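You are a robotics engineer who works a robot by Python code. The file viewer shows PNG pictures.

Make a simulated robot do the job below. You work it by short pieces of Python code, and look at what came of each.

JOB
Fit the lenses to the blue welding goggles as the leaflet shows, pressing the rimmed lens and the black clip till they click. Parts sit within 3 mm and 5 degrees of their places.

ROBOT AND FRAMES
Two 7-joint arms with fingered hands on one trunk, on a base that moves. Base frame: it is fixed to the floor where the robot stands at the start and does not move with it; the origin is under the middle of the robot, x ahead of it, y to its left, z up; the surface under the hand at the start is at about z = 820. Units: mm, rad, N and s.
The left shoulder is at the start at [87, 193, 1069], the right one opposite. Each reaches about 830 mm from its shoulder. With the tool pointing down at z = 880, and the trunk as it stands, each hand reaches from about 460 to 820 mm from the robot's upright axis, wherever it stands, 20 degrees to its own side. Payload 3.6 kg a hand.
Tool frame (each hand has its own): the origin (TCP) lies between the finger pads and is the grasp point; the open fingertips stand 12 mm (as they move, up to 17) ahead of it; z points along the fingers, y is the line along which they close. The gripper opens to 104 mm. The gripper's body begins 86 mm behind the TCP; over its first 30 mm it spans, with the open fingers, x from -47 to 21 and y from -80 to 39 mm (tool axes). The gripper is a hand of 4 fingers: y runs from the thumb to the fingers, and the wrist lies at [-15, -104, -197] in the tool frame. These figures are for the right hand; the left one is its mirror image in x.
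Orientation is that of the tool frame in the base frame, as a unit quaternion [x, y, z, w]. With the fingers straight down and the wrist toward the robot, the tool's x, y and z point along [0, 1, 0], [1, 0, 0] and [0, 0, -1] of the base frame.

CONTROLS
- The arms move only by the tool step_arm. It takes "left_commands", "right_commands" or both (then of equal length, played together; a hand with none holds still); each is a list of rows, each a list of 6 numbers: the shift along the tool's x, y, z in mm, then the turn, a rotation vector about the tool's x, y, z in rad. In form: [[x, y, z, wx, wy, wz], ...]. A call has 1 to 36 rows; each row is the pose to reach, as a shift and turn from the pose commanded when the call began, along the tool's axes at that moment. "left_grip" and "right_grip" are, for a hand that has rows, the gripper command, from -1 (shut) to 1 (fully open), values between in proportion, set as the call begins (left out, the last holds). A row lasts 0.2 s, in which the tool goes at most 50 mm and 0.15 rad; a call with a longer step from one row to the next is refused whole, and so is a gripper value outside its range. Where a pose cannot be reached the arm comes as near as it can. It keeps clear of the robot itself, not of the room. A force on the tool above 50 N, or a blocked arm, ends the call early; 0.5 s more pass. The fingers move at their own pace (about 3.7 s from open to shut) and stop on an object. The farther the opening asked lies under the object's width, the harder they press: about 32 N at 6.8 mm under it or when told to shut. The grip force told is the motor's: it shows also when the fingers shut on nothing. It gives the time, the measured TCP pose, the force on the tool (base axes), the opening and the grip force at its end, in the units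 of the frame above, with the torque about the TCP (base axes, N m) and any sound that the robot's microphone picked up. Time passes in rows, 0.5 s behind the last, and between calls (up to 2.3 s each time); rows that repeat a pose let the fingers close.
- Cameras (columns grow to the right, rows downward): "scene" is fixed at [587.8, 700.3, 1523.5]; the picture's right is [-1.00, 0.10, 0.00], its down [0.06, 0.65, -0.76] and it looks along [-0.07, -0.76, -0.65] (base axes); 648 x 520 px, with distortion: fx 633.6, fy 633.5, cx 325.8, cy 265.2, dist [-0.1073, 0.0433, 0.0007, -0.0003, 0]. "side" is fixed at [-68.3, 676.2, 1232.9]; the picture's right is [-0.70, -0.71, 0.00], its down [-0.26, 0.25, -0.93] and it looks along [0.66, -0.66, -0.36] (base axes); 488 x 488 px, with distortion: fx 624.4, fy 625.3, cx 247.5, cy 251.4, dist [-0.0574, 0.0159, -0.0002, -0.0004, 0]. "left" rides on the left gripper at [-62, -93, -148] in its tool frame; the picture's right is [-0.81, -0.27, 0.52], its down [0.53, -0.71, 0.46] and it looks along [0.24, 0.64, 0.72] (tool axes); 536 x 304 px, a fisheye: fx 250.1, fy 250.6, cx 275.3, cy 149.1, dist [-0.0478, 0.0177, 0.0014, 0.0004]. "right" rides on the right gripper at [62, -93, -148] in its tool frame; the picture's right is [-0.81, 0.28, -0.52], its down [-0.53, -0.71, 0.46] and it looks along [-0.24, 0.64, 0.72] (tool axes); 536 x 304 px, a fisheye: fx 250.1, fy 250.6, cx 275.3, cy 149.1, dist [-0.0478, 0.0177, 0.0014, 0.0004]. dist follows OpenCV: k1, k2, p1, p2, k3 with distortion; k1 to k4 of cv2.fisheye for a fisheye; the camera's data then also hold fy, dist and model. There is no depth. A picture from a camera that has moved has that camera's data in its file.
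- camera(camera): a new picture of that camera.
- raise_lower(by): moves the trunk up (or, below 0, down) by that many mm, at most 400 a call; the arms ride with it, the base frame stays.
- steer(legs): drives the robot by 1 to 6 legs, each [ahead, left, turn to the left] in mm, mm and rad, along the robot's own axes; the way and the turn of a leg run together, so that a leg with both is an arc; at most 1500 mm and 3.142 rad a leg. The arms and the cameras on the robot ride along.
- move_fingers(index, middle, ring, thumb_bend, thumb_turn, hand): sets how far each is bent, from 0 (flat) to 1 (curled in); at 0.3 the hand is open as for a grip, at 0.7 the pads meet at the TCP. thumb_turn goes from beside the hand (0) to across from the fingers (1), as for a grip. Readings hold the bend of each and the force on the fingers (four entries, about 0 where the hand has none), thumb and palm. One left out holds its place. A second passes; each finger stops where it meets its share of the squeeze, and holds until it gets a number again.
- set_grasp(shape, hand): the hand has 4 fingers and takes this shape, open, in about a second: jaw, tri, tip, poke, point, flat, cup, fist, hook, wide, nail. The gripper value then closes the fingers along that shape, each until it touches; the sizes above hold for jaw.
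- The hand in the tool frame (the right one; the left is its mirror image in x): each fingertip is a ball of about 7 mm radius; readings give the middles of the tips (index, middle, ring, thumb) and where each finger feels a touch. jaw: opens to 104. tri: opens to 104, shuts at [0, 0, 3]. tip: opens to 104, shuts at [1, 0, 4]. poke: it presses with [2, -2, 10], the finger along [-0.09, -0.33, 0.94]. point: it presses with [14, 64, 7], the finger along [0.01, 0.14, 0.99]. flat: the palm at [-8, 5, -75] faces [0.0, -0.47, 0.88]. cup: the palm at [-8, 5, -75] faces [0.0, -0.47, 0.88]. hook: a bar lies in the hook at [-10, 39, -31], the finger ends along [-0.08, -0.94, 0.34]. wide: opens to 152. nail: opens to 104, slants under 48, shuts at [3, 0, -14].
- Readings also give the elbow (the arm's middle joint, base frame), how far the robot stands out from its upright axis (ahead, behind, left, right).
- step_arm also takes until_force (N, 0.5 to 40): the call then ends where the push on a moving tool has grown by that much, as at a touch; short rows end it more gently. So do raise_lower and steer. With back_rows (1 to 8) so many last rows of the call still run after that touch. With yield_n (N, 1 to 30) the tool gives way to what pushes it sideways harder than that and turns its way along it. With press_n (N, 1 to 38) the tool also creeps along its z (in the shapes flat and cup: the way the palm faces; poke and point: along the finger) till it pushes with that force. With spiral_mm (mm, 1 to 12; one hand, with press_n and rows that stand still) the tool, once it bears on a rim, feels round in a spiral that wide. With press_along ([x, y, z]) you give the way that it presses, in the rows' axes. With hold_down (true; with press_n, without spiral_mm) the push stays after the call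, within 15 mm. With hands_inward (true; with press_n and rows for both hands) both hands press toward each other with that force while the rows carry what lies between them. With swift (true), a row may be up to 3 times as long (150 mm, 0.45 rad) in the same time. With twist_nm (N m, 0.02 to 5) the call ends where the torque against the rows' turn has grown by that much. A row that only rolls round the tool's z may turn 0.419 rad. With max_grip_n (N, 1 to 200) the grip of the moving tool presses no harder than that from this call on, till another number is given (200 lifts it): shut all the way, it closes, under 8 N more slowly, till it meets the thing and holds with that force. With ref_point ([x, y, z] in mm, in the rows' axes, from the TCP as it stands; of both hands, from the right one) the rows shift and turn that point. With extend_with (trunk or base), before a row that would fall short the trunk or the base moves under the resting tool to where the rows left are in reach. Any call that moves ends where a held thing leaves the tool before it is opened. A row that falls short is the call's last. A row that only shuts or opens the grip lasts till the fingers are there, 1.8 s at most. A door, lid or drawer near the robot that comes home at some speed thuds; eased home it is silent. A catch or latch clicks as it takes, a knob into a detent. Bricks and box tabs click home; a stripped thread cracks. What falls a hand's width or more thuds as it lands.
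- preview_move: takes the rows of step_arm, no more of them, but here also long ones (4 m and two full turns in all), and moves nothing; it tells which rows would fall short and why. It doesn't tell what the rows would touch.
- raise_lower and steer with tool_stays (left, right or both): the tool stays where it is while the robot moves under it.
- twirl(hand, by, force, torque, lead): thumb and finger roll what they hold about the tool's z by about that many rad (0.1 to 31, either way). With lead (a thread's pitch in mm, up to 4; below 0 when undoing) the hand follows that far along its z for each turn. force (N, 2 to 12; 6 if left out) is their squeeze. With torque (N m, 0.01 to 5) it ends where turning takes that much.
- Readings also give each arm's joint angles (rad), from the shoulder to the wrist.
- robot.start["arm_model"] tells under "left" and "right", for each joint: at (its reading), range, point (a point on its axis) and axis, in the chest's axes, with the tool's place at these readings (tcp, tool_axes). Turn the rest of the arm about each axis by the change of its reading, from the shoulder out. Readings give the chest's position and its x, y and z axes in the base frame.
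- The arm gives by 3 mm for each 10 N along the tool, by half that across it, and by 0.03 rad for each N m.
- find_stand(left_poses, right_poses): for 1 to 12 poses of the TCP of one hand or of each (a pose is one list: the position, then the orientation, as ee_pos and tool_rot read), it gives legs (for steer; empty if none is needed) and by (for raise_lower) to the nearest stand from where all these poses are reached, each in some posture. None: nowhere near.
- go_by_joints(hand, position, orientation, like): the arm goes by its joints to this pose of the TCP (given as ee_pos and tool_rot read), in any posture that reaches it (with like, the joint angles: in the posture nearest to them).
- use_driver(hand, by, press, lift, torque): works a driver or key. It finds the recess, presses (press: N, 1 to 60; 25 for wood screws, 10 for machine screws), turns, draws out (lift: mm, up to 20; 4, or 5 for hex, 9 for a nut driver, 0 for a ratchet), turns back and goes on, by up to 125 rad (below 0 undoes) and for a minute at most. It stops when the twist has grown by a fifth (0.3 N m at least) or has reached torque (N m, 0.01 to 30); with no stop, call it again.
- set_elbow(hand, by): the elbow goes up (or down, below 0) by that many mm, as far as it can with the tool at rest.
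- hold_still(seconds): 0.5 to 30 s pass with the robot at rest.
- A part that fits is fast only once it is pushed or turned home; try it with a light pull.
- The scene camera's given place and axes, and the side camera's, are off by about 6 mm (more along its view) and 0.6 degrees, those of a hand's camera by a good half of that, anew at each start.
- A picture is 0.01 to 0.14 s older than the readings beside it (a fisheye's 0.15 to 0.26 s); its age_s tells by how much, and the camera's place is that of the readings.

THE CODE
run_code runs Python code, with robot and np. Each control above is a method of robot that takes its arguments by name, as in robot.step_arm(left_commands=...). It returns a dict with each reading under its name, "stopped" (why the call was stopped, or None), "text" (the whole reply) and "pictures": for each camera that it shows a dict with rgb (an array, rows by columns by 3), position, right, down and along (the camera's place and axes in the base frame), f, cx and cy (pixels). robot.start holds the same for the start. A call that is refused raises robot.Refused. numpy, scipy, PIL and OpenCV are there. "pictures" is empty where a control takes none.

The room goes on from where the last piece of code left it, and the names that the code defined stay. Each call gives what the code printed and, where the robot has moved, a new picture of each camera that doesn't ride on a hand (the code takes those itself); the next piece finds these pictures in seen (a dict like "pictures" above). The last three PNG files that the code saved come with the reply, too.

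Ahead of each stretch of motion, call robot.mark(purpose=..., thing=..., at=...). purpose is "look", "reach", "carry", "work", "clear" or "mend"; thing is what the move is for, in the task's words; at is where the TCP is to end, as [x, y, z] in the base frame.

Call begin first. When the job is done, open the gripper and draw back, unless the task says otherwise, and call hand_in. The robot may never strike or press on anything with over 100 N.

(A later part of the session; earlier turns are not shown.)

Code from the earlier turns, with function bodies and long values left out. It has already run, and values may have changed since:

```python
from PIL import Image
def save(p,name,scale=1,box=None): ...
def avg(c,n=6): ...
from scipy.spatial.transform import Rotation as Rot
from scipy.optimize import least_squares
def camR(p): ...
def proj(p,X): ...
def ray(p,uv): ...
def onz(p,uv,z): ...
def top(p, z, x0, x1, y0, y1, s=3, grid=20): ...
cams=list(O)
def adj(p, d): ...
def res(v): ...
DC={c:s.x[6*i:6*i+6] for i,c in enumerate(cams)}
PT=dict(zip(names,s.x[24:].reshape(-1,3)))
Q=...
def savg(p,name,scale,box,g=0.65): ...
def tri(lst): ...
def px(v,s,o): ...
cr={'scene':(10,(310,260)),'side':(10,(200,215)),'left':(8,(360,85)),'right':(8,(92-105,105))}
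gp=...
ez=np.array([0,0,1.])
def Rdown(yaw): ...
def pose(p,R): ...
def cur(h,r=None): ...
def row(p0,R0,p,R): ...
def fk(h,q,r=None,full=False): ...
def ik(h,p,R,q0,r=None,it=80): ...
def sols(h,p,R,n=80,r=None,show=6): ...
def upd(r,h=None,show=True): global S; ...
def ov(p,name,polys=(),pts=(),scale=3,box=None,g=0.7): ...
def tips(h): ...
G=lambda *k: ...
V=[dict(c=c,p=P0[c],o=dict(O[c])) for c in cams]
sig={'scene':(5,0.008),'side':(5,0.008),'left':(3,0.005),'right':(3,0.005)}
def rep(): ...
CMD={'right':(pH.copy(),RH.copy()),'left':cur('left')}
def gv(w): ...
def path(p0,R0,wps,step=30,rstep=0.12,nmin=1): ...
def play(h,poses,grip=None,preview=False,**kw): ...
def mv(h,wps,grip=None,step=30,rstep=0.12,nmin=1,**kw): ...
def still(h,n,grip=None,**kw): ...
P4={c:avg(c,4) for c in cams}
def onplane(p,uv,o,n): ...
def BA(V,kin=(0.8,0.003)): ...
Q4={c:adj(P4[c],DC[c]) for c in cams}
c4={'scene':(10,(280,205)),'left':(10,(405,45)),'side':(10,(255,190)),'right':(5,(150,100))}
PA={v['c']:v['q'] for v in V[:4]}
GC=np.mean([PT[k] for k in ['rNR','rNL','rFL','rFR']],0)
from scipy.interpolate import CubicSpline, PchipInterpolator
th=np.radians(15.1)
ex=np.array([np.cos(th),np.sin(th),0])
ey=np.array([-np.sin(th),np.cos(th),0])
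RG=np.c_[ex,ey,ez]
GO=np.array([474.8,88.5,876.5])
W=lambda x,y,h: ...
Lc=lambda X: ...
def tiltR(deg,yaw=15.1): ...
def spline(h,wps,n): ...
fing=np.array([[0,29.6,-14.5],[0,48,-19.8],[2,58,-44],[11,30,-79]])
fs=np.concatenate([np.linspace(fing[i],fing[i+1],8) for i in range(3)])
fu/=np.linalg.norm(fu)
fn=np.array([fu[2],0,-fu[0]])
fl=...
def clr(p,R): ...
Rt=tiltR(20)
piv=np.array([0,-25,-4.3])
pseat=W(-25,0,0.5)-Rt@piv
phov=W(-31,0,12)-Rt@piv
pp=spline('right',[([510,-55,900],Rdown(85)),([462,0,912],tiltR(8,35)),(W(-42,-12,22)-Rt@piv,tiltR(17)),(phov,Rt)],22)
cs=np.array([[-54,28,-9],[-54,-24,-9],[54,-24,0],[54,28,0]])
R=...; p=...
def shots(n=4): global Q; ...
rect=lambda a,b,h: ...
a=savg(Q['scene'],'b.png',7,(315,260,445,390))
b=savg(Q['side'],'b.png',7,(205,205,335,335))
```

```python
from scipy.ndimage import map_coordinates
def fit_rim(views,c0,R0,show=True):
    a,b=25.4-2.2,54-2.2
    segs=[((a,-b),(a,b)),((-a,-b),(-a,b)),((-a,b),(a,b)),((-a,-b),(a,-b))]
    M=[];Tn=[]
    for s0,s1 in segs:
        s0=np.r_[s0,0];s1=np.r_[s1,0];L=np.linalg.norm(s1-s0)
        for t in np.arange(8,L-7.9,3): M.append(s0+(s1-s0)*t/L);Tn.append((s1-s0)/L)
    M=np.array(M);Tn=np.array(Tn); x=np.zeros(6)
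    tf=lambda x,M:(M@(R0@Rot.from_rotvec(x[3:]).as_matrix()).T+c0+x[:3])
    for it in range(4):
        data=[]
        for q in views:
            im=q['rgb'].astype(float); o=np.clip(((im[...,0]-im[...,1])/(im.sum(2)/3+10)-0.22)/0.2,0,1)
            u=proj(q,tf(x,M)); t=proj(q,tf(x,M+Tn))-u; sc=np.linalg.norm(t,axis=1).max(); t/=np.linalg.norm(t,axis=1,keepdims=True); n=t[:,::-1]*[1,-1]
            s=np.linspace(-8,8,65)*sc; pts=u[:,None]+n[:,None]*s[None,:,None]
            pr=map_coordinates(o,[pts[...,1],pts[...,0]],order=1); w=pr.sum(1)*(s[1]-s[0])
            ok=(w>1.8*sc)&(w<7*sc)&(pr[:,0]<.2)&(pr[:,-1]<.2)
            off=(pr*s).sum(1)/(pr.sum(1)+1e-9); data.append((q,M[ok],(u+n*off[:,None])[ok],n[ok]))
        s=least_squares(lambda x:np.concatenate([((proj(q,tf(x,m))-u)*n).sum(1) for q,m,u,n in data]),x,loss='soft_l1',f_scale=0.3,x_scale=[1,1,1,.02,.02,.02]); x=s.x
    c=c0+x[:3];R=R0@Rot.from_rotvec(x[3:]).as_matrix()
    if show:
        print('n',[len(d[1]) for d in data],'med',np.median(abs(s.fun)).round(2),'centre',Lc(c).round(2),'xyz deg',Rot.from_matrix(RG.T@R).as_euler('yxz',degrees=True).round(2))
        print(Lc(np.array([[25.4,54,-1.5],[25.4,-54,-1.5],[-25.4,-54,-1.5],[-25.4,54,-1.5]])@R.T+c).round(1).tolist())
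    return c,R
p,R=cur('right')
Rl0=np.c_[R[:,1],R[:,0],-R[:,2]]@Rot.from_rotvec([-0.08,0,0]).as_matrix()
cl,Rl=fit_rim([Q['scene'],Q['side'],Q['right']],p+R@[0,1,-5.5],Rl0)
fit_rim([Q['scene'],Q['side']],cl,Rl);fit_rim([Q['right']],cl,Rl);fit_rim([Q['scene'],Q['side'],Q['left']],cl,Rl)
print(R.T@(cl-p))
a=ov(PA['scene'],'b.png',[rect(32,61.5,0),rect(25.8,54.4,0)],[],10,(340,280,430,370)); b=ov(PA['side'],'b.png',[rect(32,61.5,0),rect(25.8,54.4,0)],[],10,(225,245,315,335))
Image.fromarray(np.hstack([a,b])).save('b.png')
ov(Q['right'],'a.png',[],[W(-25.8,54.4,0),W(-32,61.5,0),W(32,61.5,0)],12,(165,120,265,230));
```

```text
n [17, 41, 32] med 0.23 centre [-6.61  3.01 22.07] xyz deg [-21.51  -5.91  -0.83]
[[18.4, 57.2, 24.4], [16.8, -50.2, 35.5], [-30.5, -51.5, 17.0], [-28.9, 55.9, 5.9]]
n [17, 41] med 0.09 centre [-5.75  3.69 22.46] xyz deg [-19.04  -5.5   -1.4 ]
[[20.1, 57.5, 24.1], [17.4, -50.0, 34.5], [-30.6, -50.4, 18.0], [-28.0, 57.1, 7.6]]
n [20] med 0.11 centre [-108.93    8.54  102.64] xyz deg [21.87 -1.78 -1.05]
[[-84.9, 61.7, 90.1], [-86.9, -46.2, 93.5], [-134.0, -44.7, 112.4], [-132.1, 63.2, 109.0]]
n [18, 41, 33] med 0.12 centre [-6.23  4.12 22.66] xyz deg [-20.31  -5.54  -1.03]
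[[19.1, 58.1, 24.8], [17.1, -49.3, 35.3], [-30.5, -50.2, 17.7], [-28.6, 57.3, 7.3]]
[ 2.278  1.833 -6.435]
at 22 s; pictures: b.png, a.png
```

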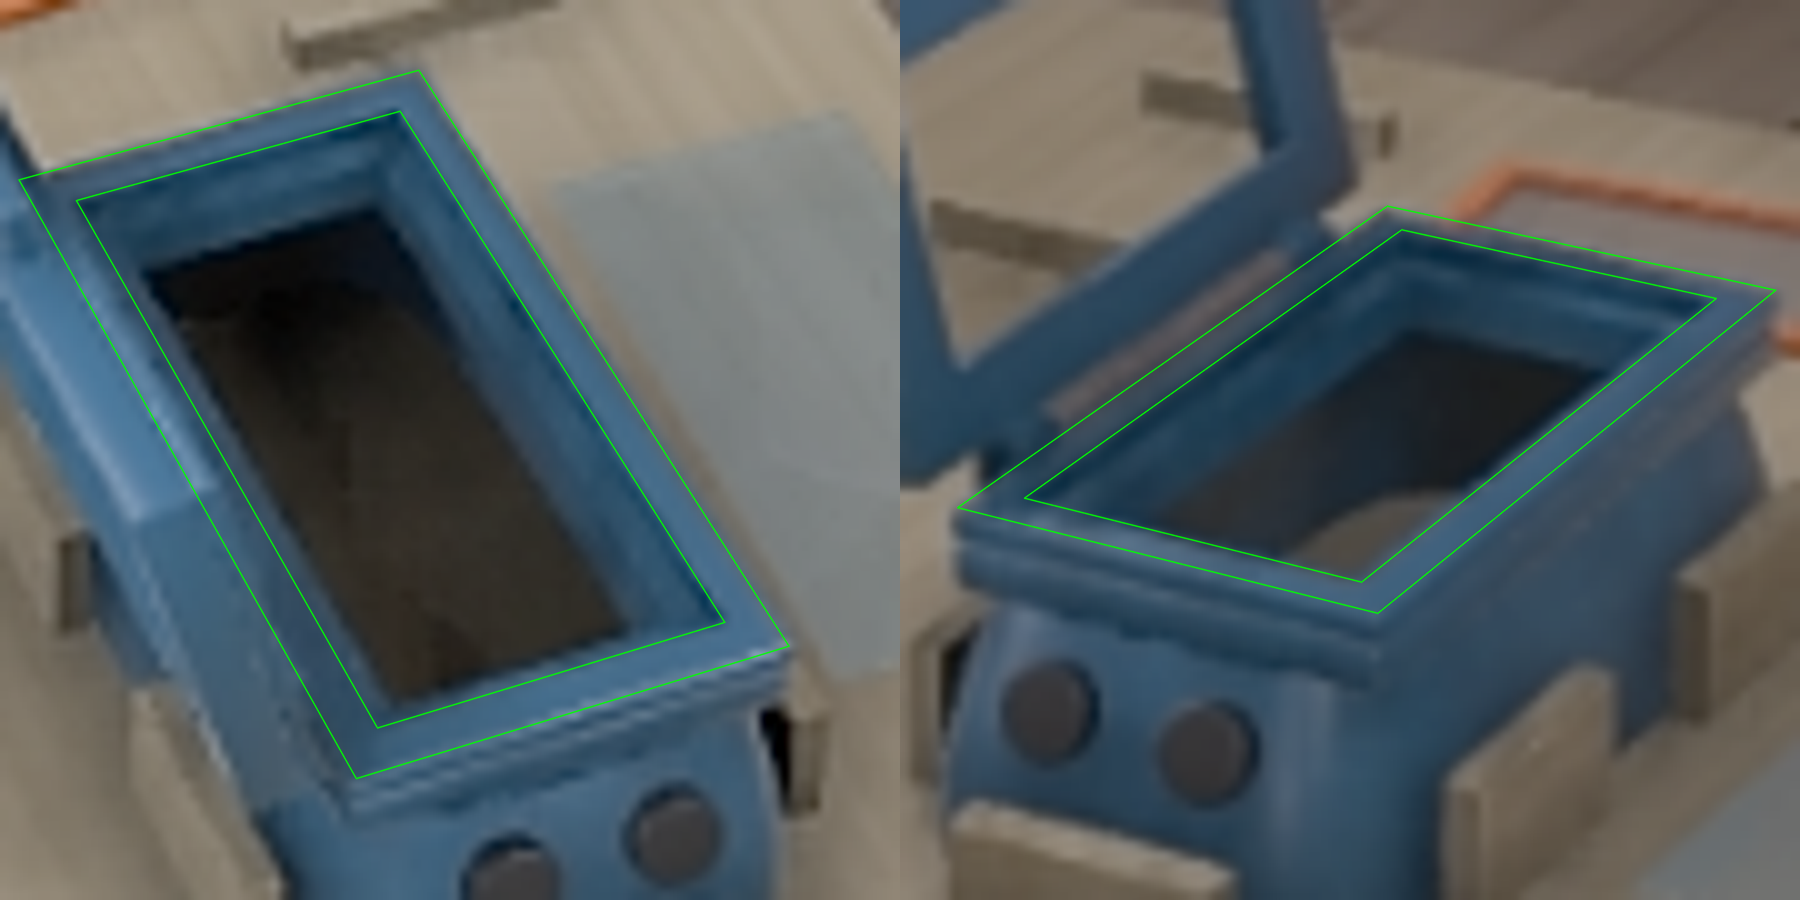

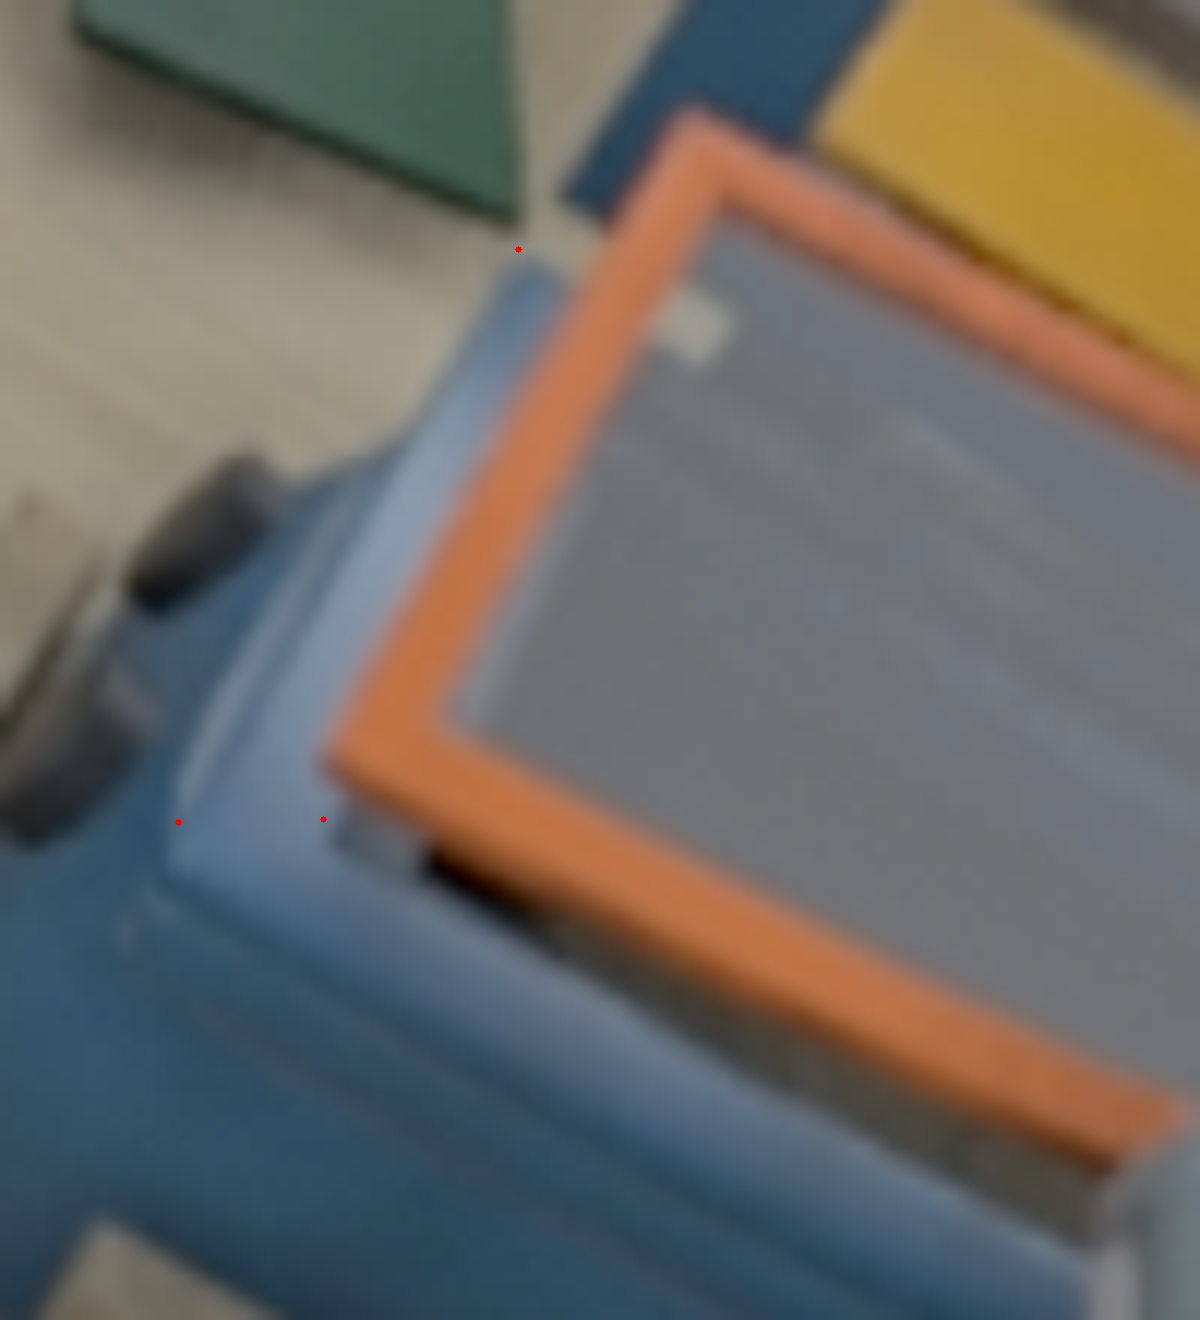

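```python
cl,Rl=fit_rim([Q['scene'],Q['side'],Q['left']],cl,Rl,False)
p,R=cur('right')
for k,(u1,u2) in dict(PIP=((322,235),(295,192)),DIP=((320,320),(310,310)),IP=((742,308),(735,548))).items():
    X,e=tri([(Q['scene'],px(u1,7,(315,260))),(Q['side'],px(u2,7,(205,205)))]); print(k,R.T@(X-p),Lc(X),e)
mid=cl+Rl@[-25.4,0,-1.5]
d=RG.T@Rl[:,1]
dR=Rot.from_rotvec(ez*np.arctan2(d[0],d[1])).as_matrix()
dR=Rot.from_rotvec(ex*np.radians(4.0)).as_matrix()@dR
pc,Rc=CMD['right']
tgt=lambda h:(W(-26.0,0.2,h)+dR@(pc-mid),dR@Rc)
print(Lc(mid),tgt(1)[0],clr(*tgt(1)))
r=play('right',path(pc,Rc,[tgt(5)],3,0.03)+path(*tgt(5),[tgt(-1)],1),until_force=1.5)
shots(3)
def views3(polys=()):
    ov(Q['right'],'a.png',polys,[],5,(150,90,350,290))
    a=savg(Q['scene'],'b.png',7,(315,260,445,390)); b=savg(Q['side'],'b.png',7,(205,205,335,335))
    Image.fromarray(np.hstack([np.array(a),np.array(b)])).save('b.png')
views3()
p2,R2=cur('right'); cl,Rl=fit_rim([Q['scene'],Q['side'],Q['left']],p2+R2@R.T@(cl-p),R2@R.T@Rl)
```

```text
PIP [ 12.364  58.465 -42.318] [34.268 13.048 75.22 ] [0.31, 0.33]
DIP [  9.213  48.365 -18.861] [32.838  9.863 49.725] [0.2, 0.21]
IP [  7.971 -49.509 -21.548] [-59.997   8.867  18.601] [0.08, 0.08]
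[-29.549   3.554  12.486] [473.29   84.776 881.296] 5.657775235798459
clock: 24.2
right_ee_pos: [473.4, 83.3, 880.6]
right_tool_rot: [0.597, 0.782, 0.16, 0.077]
right_ft_force: [0.5, -0.4, 0.0]
right_wrist_torque: [0.03, 0.04, -0.01]
right_gripper_width: 46.2
right_grasp_force: 7.2
right_shape: nail
right_bend: [0.59, 1.0, 1.0, 0.42, 1.0]
right_finger forces: [7.1, 0.0, 0.0, 0.1, 7.5, 0.0]
right_fingertips: [[0.9, 31.4, -13.1], [-7.8, -3.3, -58.0], [-24.7, -3.7, -66.1], [0.7, -29.6, -14.5]]
right_touch: [[-4.1, 28.2, -5.5], -, -, [-2.8, -25.0, -6.7]]
right_joint angles: [2.211, 0.319, -1.751, 2.239, 0.497, -1.51, 1.799]
right joints allow a turn about the tool's z of: [1.396, -1.396]
chest position: [71.9, -0.2, 1079.0]
stopped in row 10 (right hand): the force on the tool changed by as much as was asked; the commanded pose now lies on the row's line, as far along as the tool got
stopped: stopped in row 10 (right hand): the force on the tool changed by as much as was asked; the commanded pose now lies on the row's line, as far along as the tool got
n [26, 48, 32] med 0.18 centre [-2.16 -0.99 11.55] xyz deg [-19.89  -1.9   -1.  ]
[[23.2, 52.8, 17.0], [21.3, -55.1, 20.6], [-26.5, -54.9, 3.3], [-24.6, 53.1, -0.3]]
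at 24 s; pictures: scene, side, a.png, b.png
```

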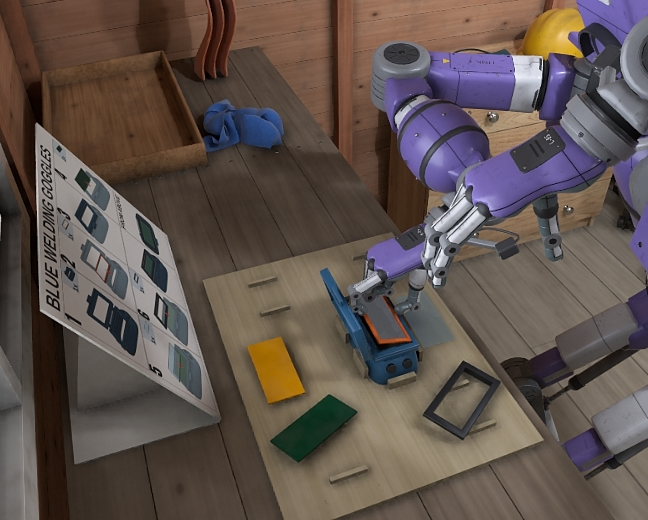

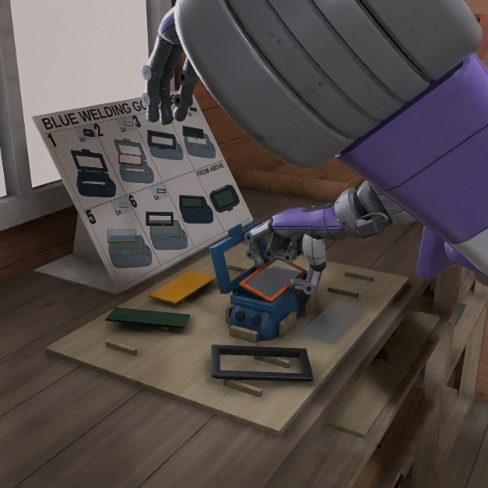

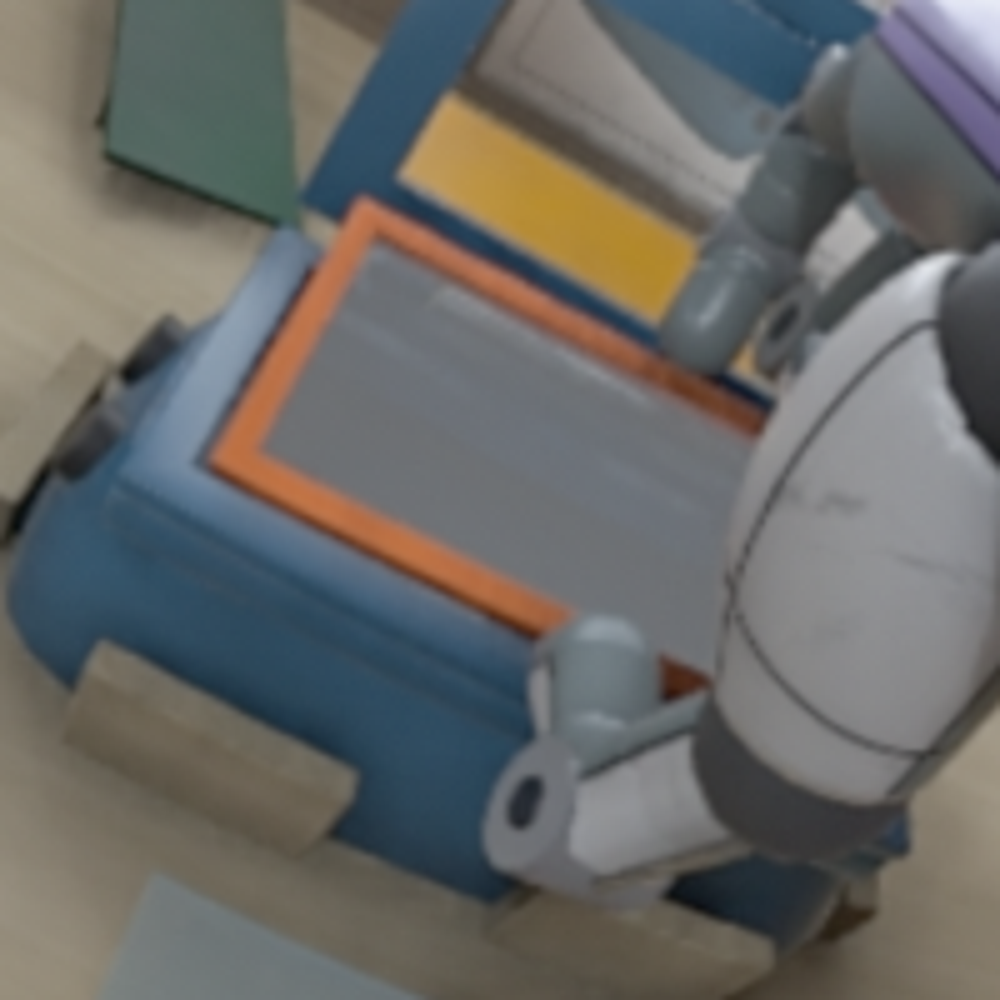

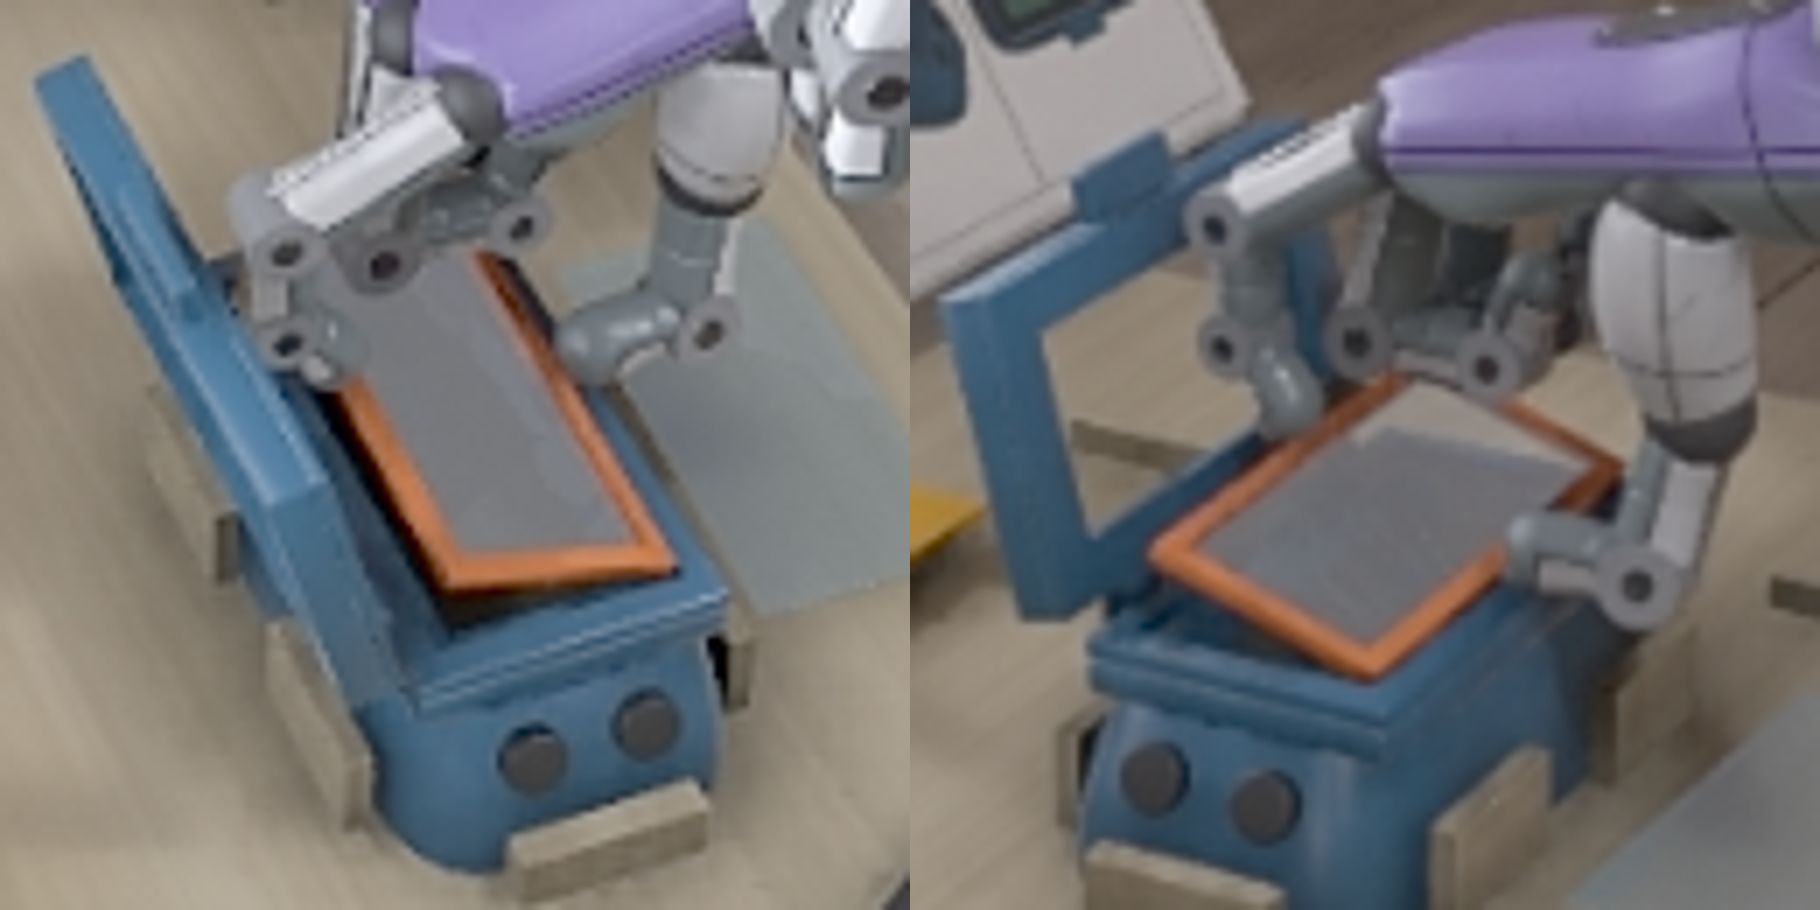

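```python
mid=cl+Rl@[-25.4,0,-1.5]; pc,Rc=CMD['right']; p,R=cur('right')
dR=Rot.from_rotvec(ez*np.radians(0.8)+ey*np.radians(1.5)+ex*np.radians(0.7)).as_matrix()
r=mv('right',[(mid+ey*0.9+dR@(pc-mid),dR@Rc)],nmin=2)
shots(3);p2,R2=cur('right'); cl,Rl=fit_rim([Q['scene'],Q['side'],Q['left']],p2+R2@R.T@(cl-p),R2@R.T@Rl)
if abs(Lc(cl)[1])<0.6:
    r=still('right',2,gv(50))
    shots(3); cl,Rl=fit_rim([Q['scene'],Q['side'],Q['left']],W(-1,0,1),RG)
views3()
```

```text
clock: 24.9
right_ee_pos: [473.1, 84.6, 878.6]
right_tool_rot: [0.593, 0.788, 0.153, 0.064]
right_ft_force: [-0.2, -0.4, 1.7]
right_wrist_torque: [-0.03, 0.02, -0.01]
right_gripper_width: 46.2
right_grasp_force: 6.8
right_shape: nail
right_bend: [0.59, 1.0, 1.0, 0.42, 1.0]
right_finger forces: [7.4, 0.0, 0.1, 0.1, 7.8, 0.2]
right_fingertips: [[0.9, 31.4, -13.1], [-7.8, -3.3, -58.0], [-24.7, -3.7, -66.1], [0.7, -29.6, -14.5]]
right_touch: [[-3.7, 27.8, -5.7], -, -, [-2.8, -23.4, -6.9]]
right_joint angles: [2.21, 0.33, -1.738, 2.231, 0.525, -1.477, 1.778]
right joints allow a turn about the tool's z of: [1.396, -1.396]
chest position: [72.0, -0.3, 1079.0]
stopped: None
n [28, 51, 35] med 0.17 centre [-2.06  0.06 10.57] xyz deg [-17.92  -1.84  -0.11]
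[[22.7, 54.2, 15.2], [22.5, -53.8, 18.7], [-25.9, -54.2, 3.1], [-25.7, 53.8, -0.4]]
clock: 25.8
right_ee_pos: [472.7, 84.8, 878.9]
right_tool_rot: [0.593, 0.788, 0.153, 0.064]
right_ft_force: [-0.2, 1.4, 2.2]
right_mean force: [0.07, 0.14, 1.34]
right_wrist_torque: [-0.03, 0.01, -0.03]
right_gripper_width: 47.2
right_grasp_force: 0.1
right_shape: nail
right_bend: [0.58, 1.0, 1.0, 0.4, 1.0]
right_finger forces: [0.0, 0.0, 0.0, 0.0, 2.0, 0.1]
right_fingertips: [[0.3, 31.7, -11.7], [-7.8, -3.3, -58.0], [-24.7, -3.7, -66.1], [0.1, -30.4, -14.9]]
right_touch: [-, -, -, [-3.9, -29.2, -6.6]]
right_joint angles: [2.21, 0.33, -1.737, 2.231, 0.527, -1.477, 1.778]
right joints allow a turn about the tool's z of: [1.396, -1.396]
chest position: [71.8, -0.2, 1079.0]
stopped: None
n [60, 65, 56] med 0.12 centre [ 0.4  -0.06 -0.05] xyz deg [0.38 0.31 0.06]
[[25.7, 54.0, -1.4], [25.8, -54.0, -2.0], [-25.0, -54.1, -1.7], [-25.1, 53.9, -1.1]]
at 26 s; pictures: scene, side, a.png, b.png
```

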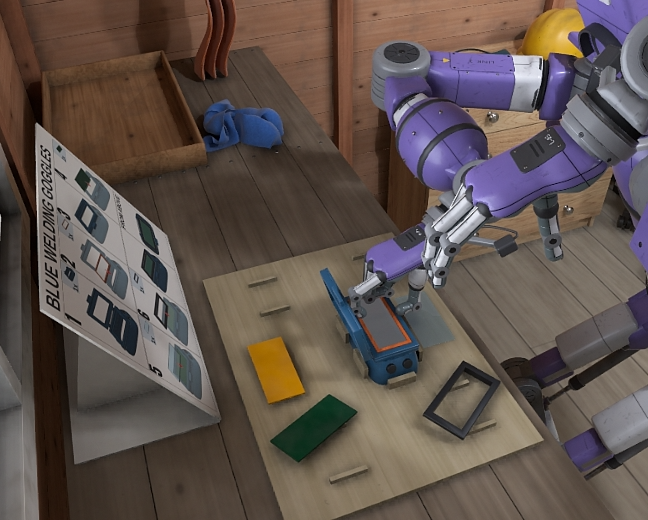

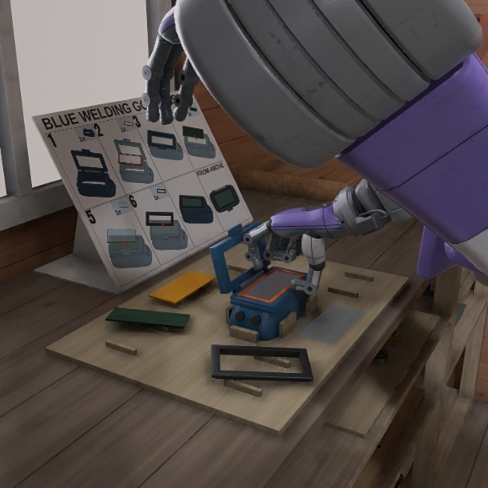

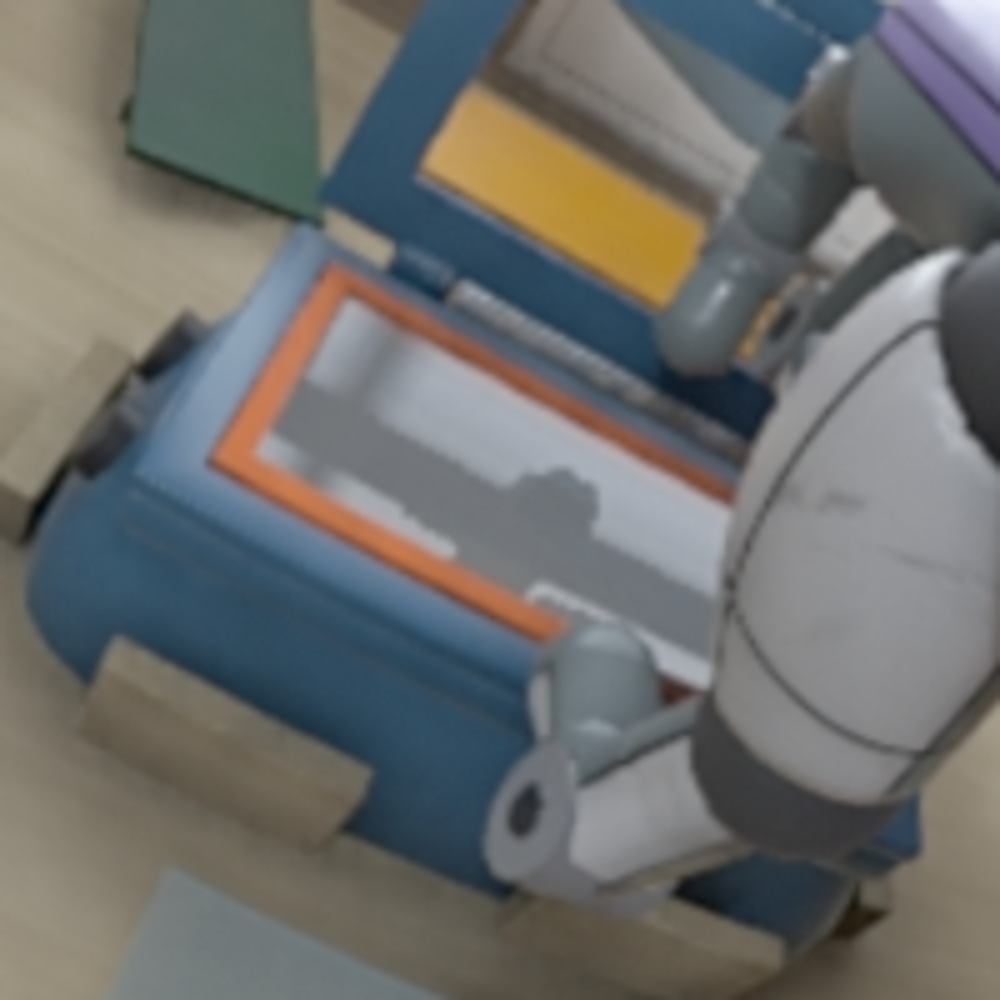

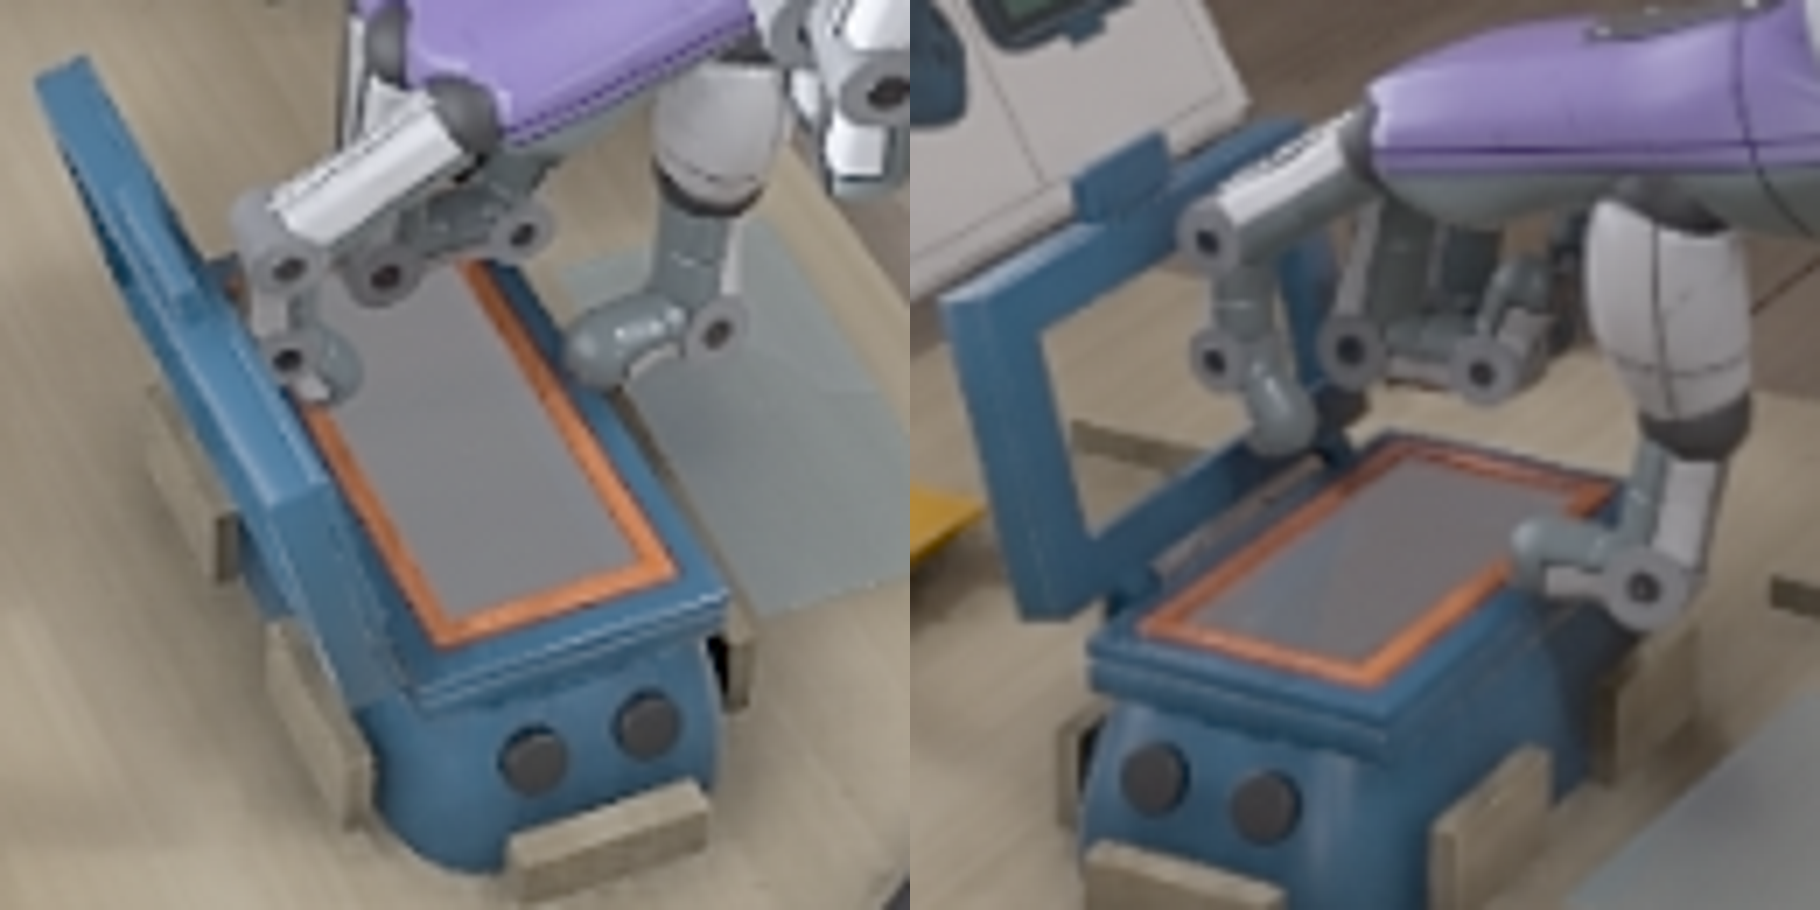

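```python
Rp=tiltR(19); tipP=np.array([2,-2,10.])
robot.mark(purpose='work',thing='rimmed lens',at=(W(0,0,-2)-Rp@tipP).round(1).tolist())
pc,Rc=CMD['right']
r=mv('right',[(pc+[-1,0,7],Rc),(W(0,0,13)-Rp@tipP,Rp)],step=10)
r=upd(robot.set_grasp(shape='poke',hand='right'),'right')
r=mv('right',[(W(0,0,-12)-Rp@tipP,Rp)],step=1.5,until_force=20)
shots(3); cl,Rl=fit_rim([Q['scene'],Q['side'],Q['left']],W(0,0,0),RG);views3()
```

```text
clock: 27.0
right_ee_pos: [475.1, 86.9, 899.5]
right_tool_rot: [0.6, 0.783, 0.133, 0.101]
right_ft_force: [0.5, -0.6, 0.1]
right_wrist_torque: [0.02, 0.01, -0.01]
right_gripper_width: 50.0
right_grasp_force: 0.0
right_shape: nail
right_bend: [0.58, 0.93, 0.95, 0.38, 1.0]
right_finger forces: [0.1, 0.0, 0.1, 0.0, 0.1, 0.1]
right_fingertips: [[0.3, 31.7, -11.7], [-9.8, -3.6, -48.2], [-25.0, -7.2, -56.6], [-0.4, -31.8, -13.5]]
right_joint angles: [2.262, 0.267, -1.703, 2.206, 0.604, -1.574, 1.744]
right joints allow a turn about the tool's z of: [1.396, -1.222]
chest position: [71.9, -0.3, 1079.0]
stopped: None
clock: 28.6
right_ee_pos: [474.9, 86.9, 899.3]
right_tool_rot: [0.6, 0.783, 0.133, 0.101]
right_ft_force: [-0.1, 0.0, 0.2]
right_wrist_torque: [-0.03, 0.0, -0.02]
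right_gripper_width: 0.1
right_grasp_force: 0.0
right_shape: poke
right_bend: [0.66, 0.9, 0.91, 1.0, 0.96]
right_finger forces: [0.0, 0.0, 0.0, 0.0, 0.0, 0.0]
right_fingertips: [[2.3, 7.6, 5.3], [-8.7, -3.2, -41.7], [-25.2, -6.0, -49.1], [8.4, 0.0, -37.7]]
right_joint angles: [2.262, 0.267, -1.705, 2.206, 0.602, -1.573, 1.744]
chest position: [71.9, -0.2, 1079.0]
clock: 32.8
right_ee_pos: [474.8, 87.3, 885.5]
right_tool_rot: [0.6, 0.782, 0.136, 0.102]
right_ft_force: [0.0, 0.0, 3.4]
right_wrist_torque: [-0.01, -0.03, 0.02]
right_gripper_width: 0.1
right_grasp_force: 0.0
right_shape: poke
right_bend: [0.71, 0.93, 0.95, 1.0, 1.0]
right_finger forces: [2.5, 0.0, 0.1, 0.0, 0.0, 0.0]
right_fingertips: [[2.2, 1.0, 3.5], [-9.2, -3.8, -47.4], [-24.7, -7.2, -55.3], [6.5, -3.6, -41.9]]
right_touch: [[3.8, 2.8, 10.9], -, -, -]
right_joint angles: [2.236, 0.264, -1.74, 2.208, 0.55, -1.571, 1.768]
right joints allow a turn about the tool's z of: [1.396, -1.222]
chest position: [71.6, -0.2, 1078.9]
stopped in row 17 (right hand): the force on the tool changed by as much as was asked; the commanded pose now lies on the row's line, as far along as the tool got
stopped: stopped in row 17 (right hand): the force on the tool changed by as much as was asked; the commanded pose now lies on the row's line, as far along as the tool got
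numpy/_core/fromnumeric.py:3860: RuntimeWarning: Mean of empty slice.
  return _methods._mean(a, axis=axis, dtype=dtype,
numpy/_core/_methods.py:144: RuntimeWarning: invalid value encountered in scalar divide
  ret = ret.dtype.type(ret / rcount)
n [0, 0, 0] med nan centre [ 14.96 712.5  -26.55] xyz deg [-96.26  18.66 174.73]
[[12.3, 669.5, 14.8], [21.7, 771.4, -19.7], [14.7, 755.9, -67.6], [5.3, 654.0, -33.0]]
at 33 s; pictures: scene, side, a.png, b.png
```

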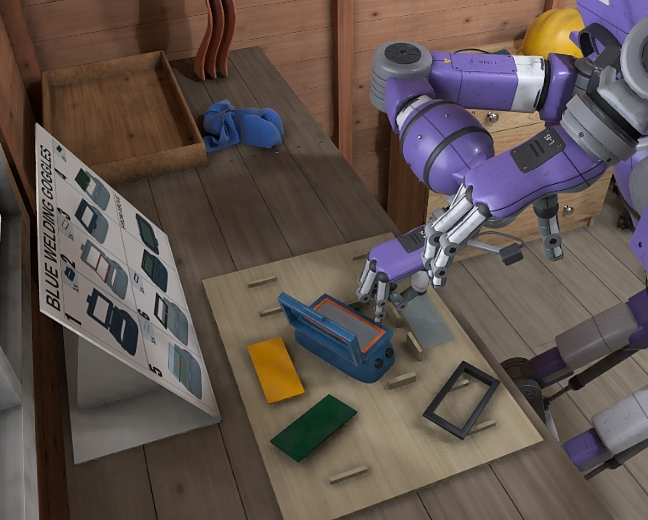

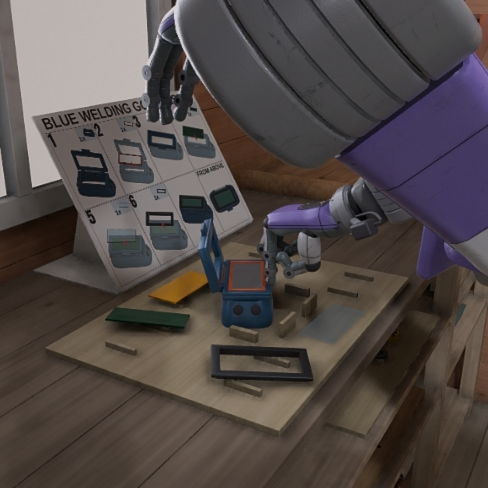

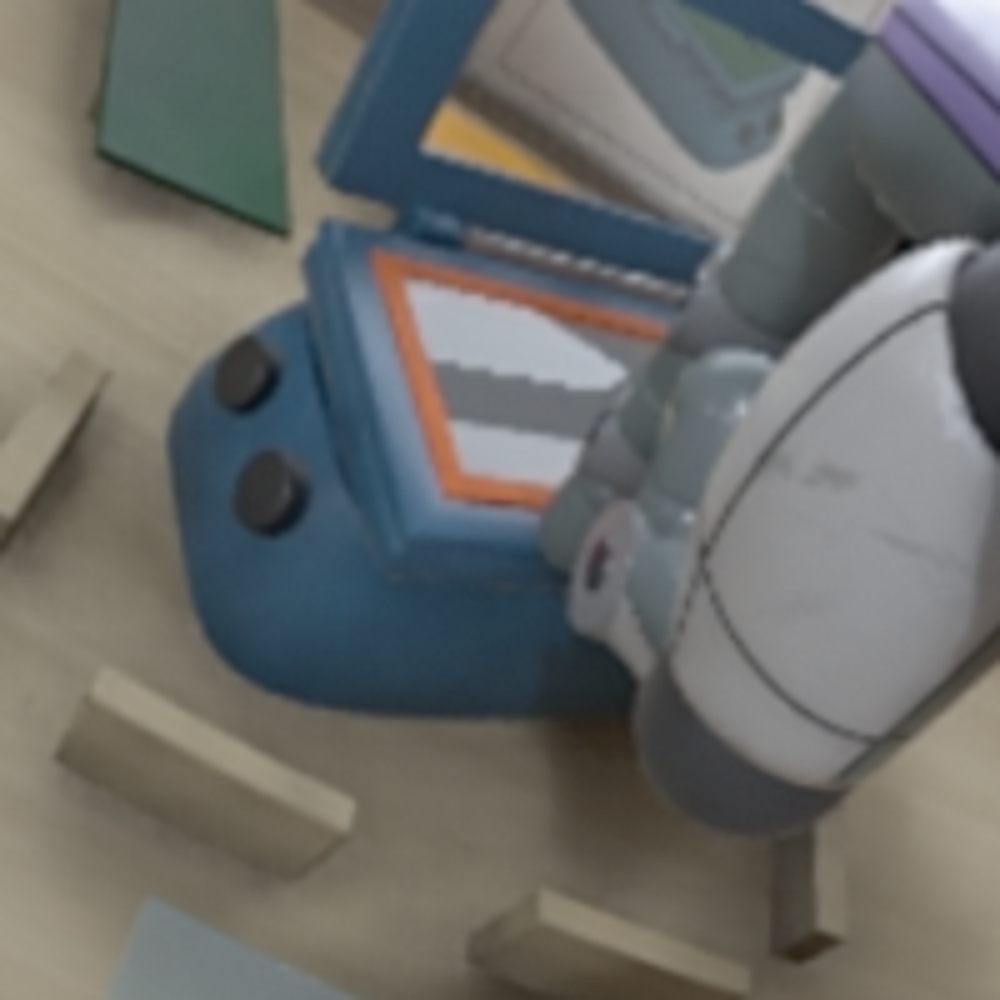

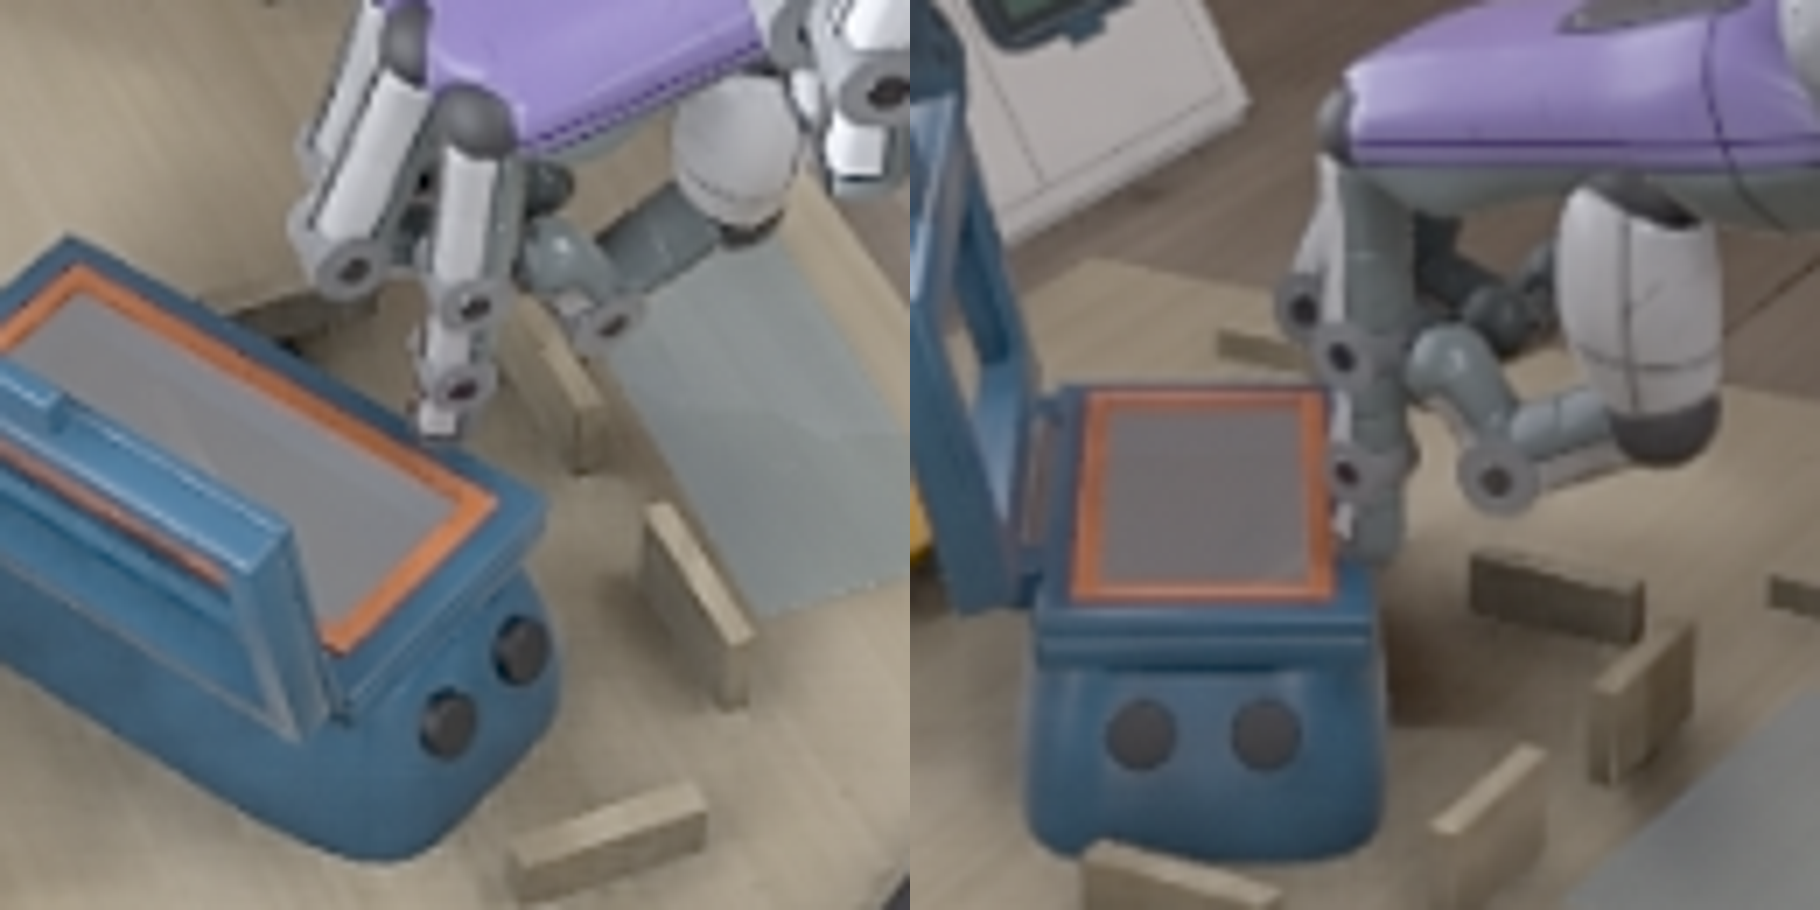

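```python
cs=[]
for u1,u2 in [((498,505),(425,602)),((82,265),(418,390)),((333,655),(160,602))]:
    X,e=tri([(Q['scene'],px(u1,7,(315,260))),(Q['side'],px(u2,7,(205,205)))]); print(X,Lc(X),e);cs.append(X)
yy=cs[0]-cs[1];xx=cs[2]-cs[0];u_,_,v_=np.linalg.svd(np.c_[xx/50,yy/108,np.cross(xx,yy)/5400])
cl,Rl=fit_rim([Q['scene'],Q['side'],Q['left']],(cs[1]+cs[2])/2,u_@v_);print(cl)
savg(Q['left'],'a.png',7,(330,60,490,220))
a=savg(Q['scene'],'b.png',5,(255,250,445,430)); b=savg(Q['side'],'b.png',6,(175,205,335,355))
Image.fromarray(np.hstack([np.array(a),np.array(b)])).save('b.png')
savg(Q['right'],'c.png',3,(60,0,460,304));
```

```text
[468.035 110.948 875.697] [-0.684 23.436 -0.803] [0.14, 0.14]
[543.586  34.617 876.86 ] [ 52.374 -69.942   0.36 ] [0.31, 0.32]
[505.762 146.177 875.161] [44.918 47.62  -1.339] [0.2, 0.21]
n [48, 80, 56] med 0.16 centre [ 48.61 -10.68  -0.28] xyz deg [ 0.52  0.55 30.07]
[[43.5, 48.8, -1.5], [97.6, -44.7, -2.5], [53.7, -70.1, -2.1], [-0.4, 23.3, -1.0]]
[524.517  90.856 876.223]
at 33 s; pictures: a.png, b.png, c.png
```

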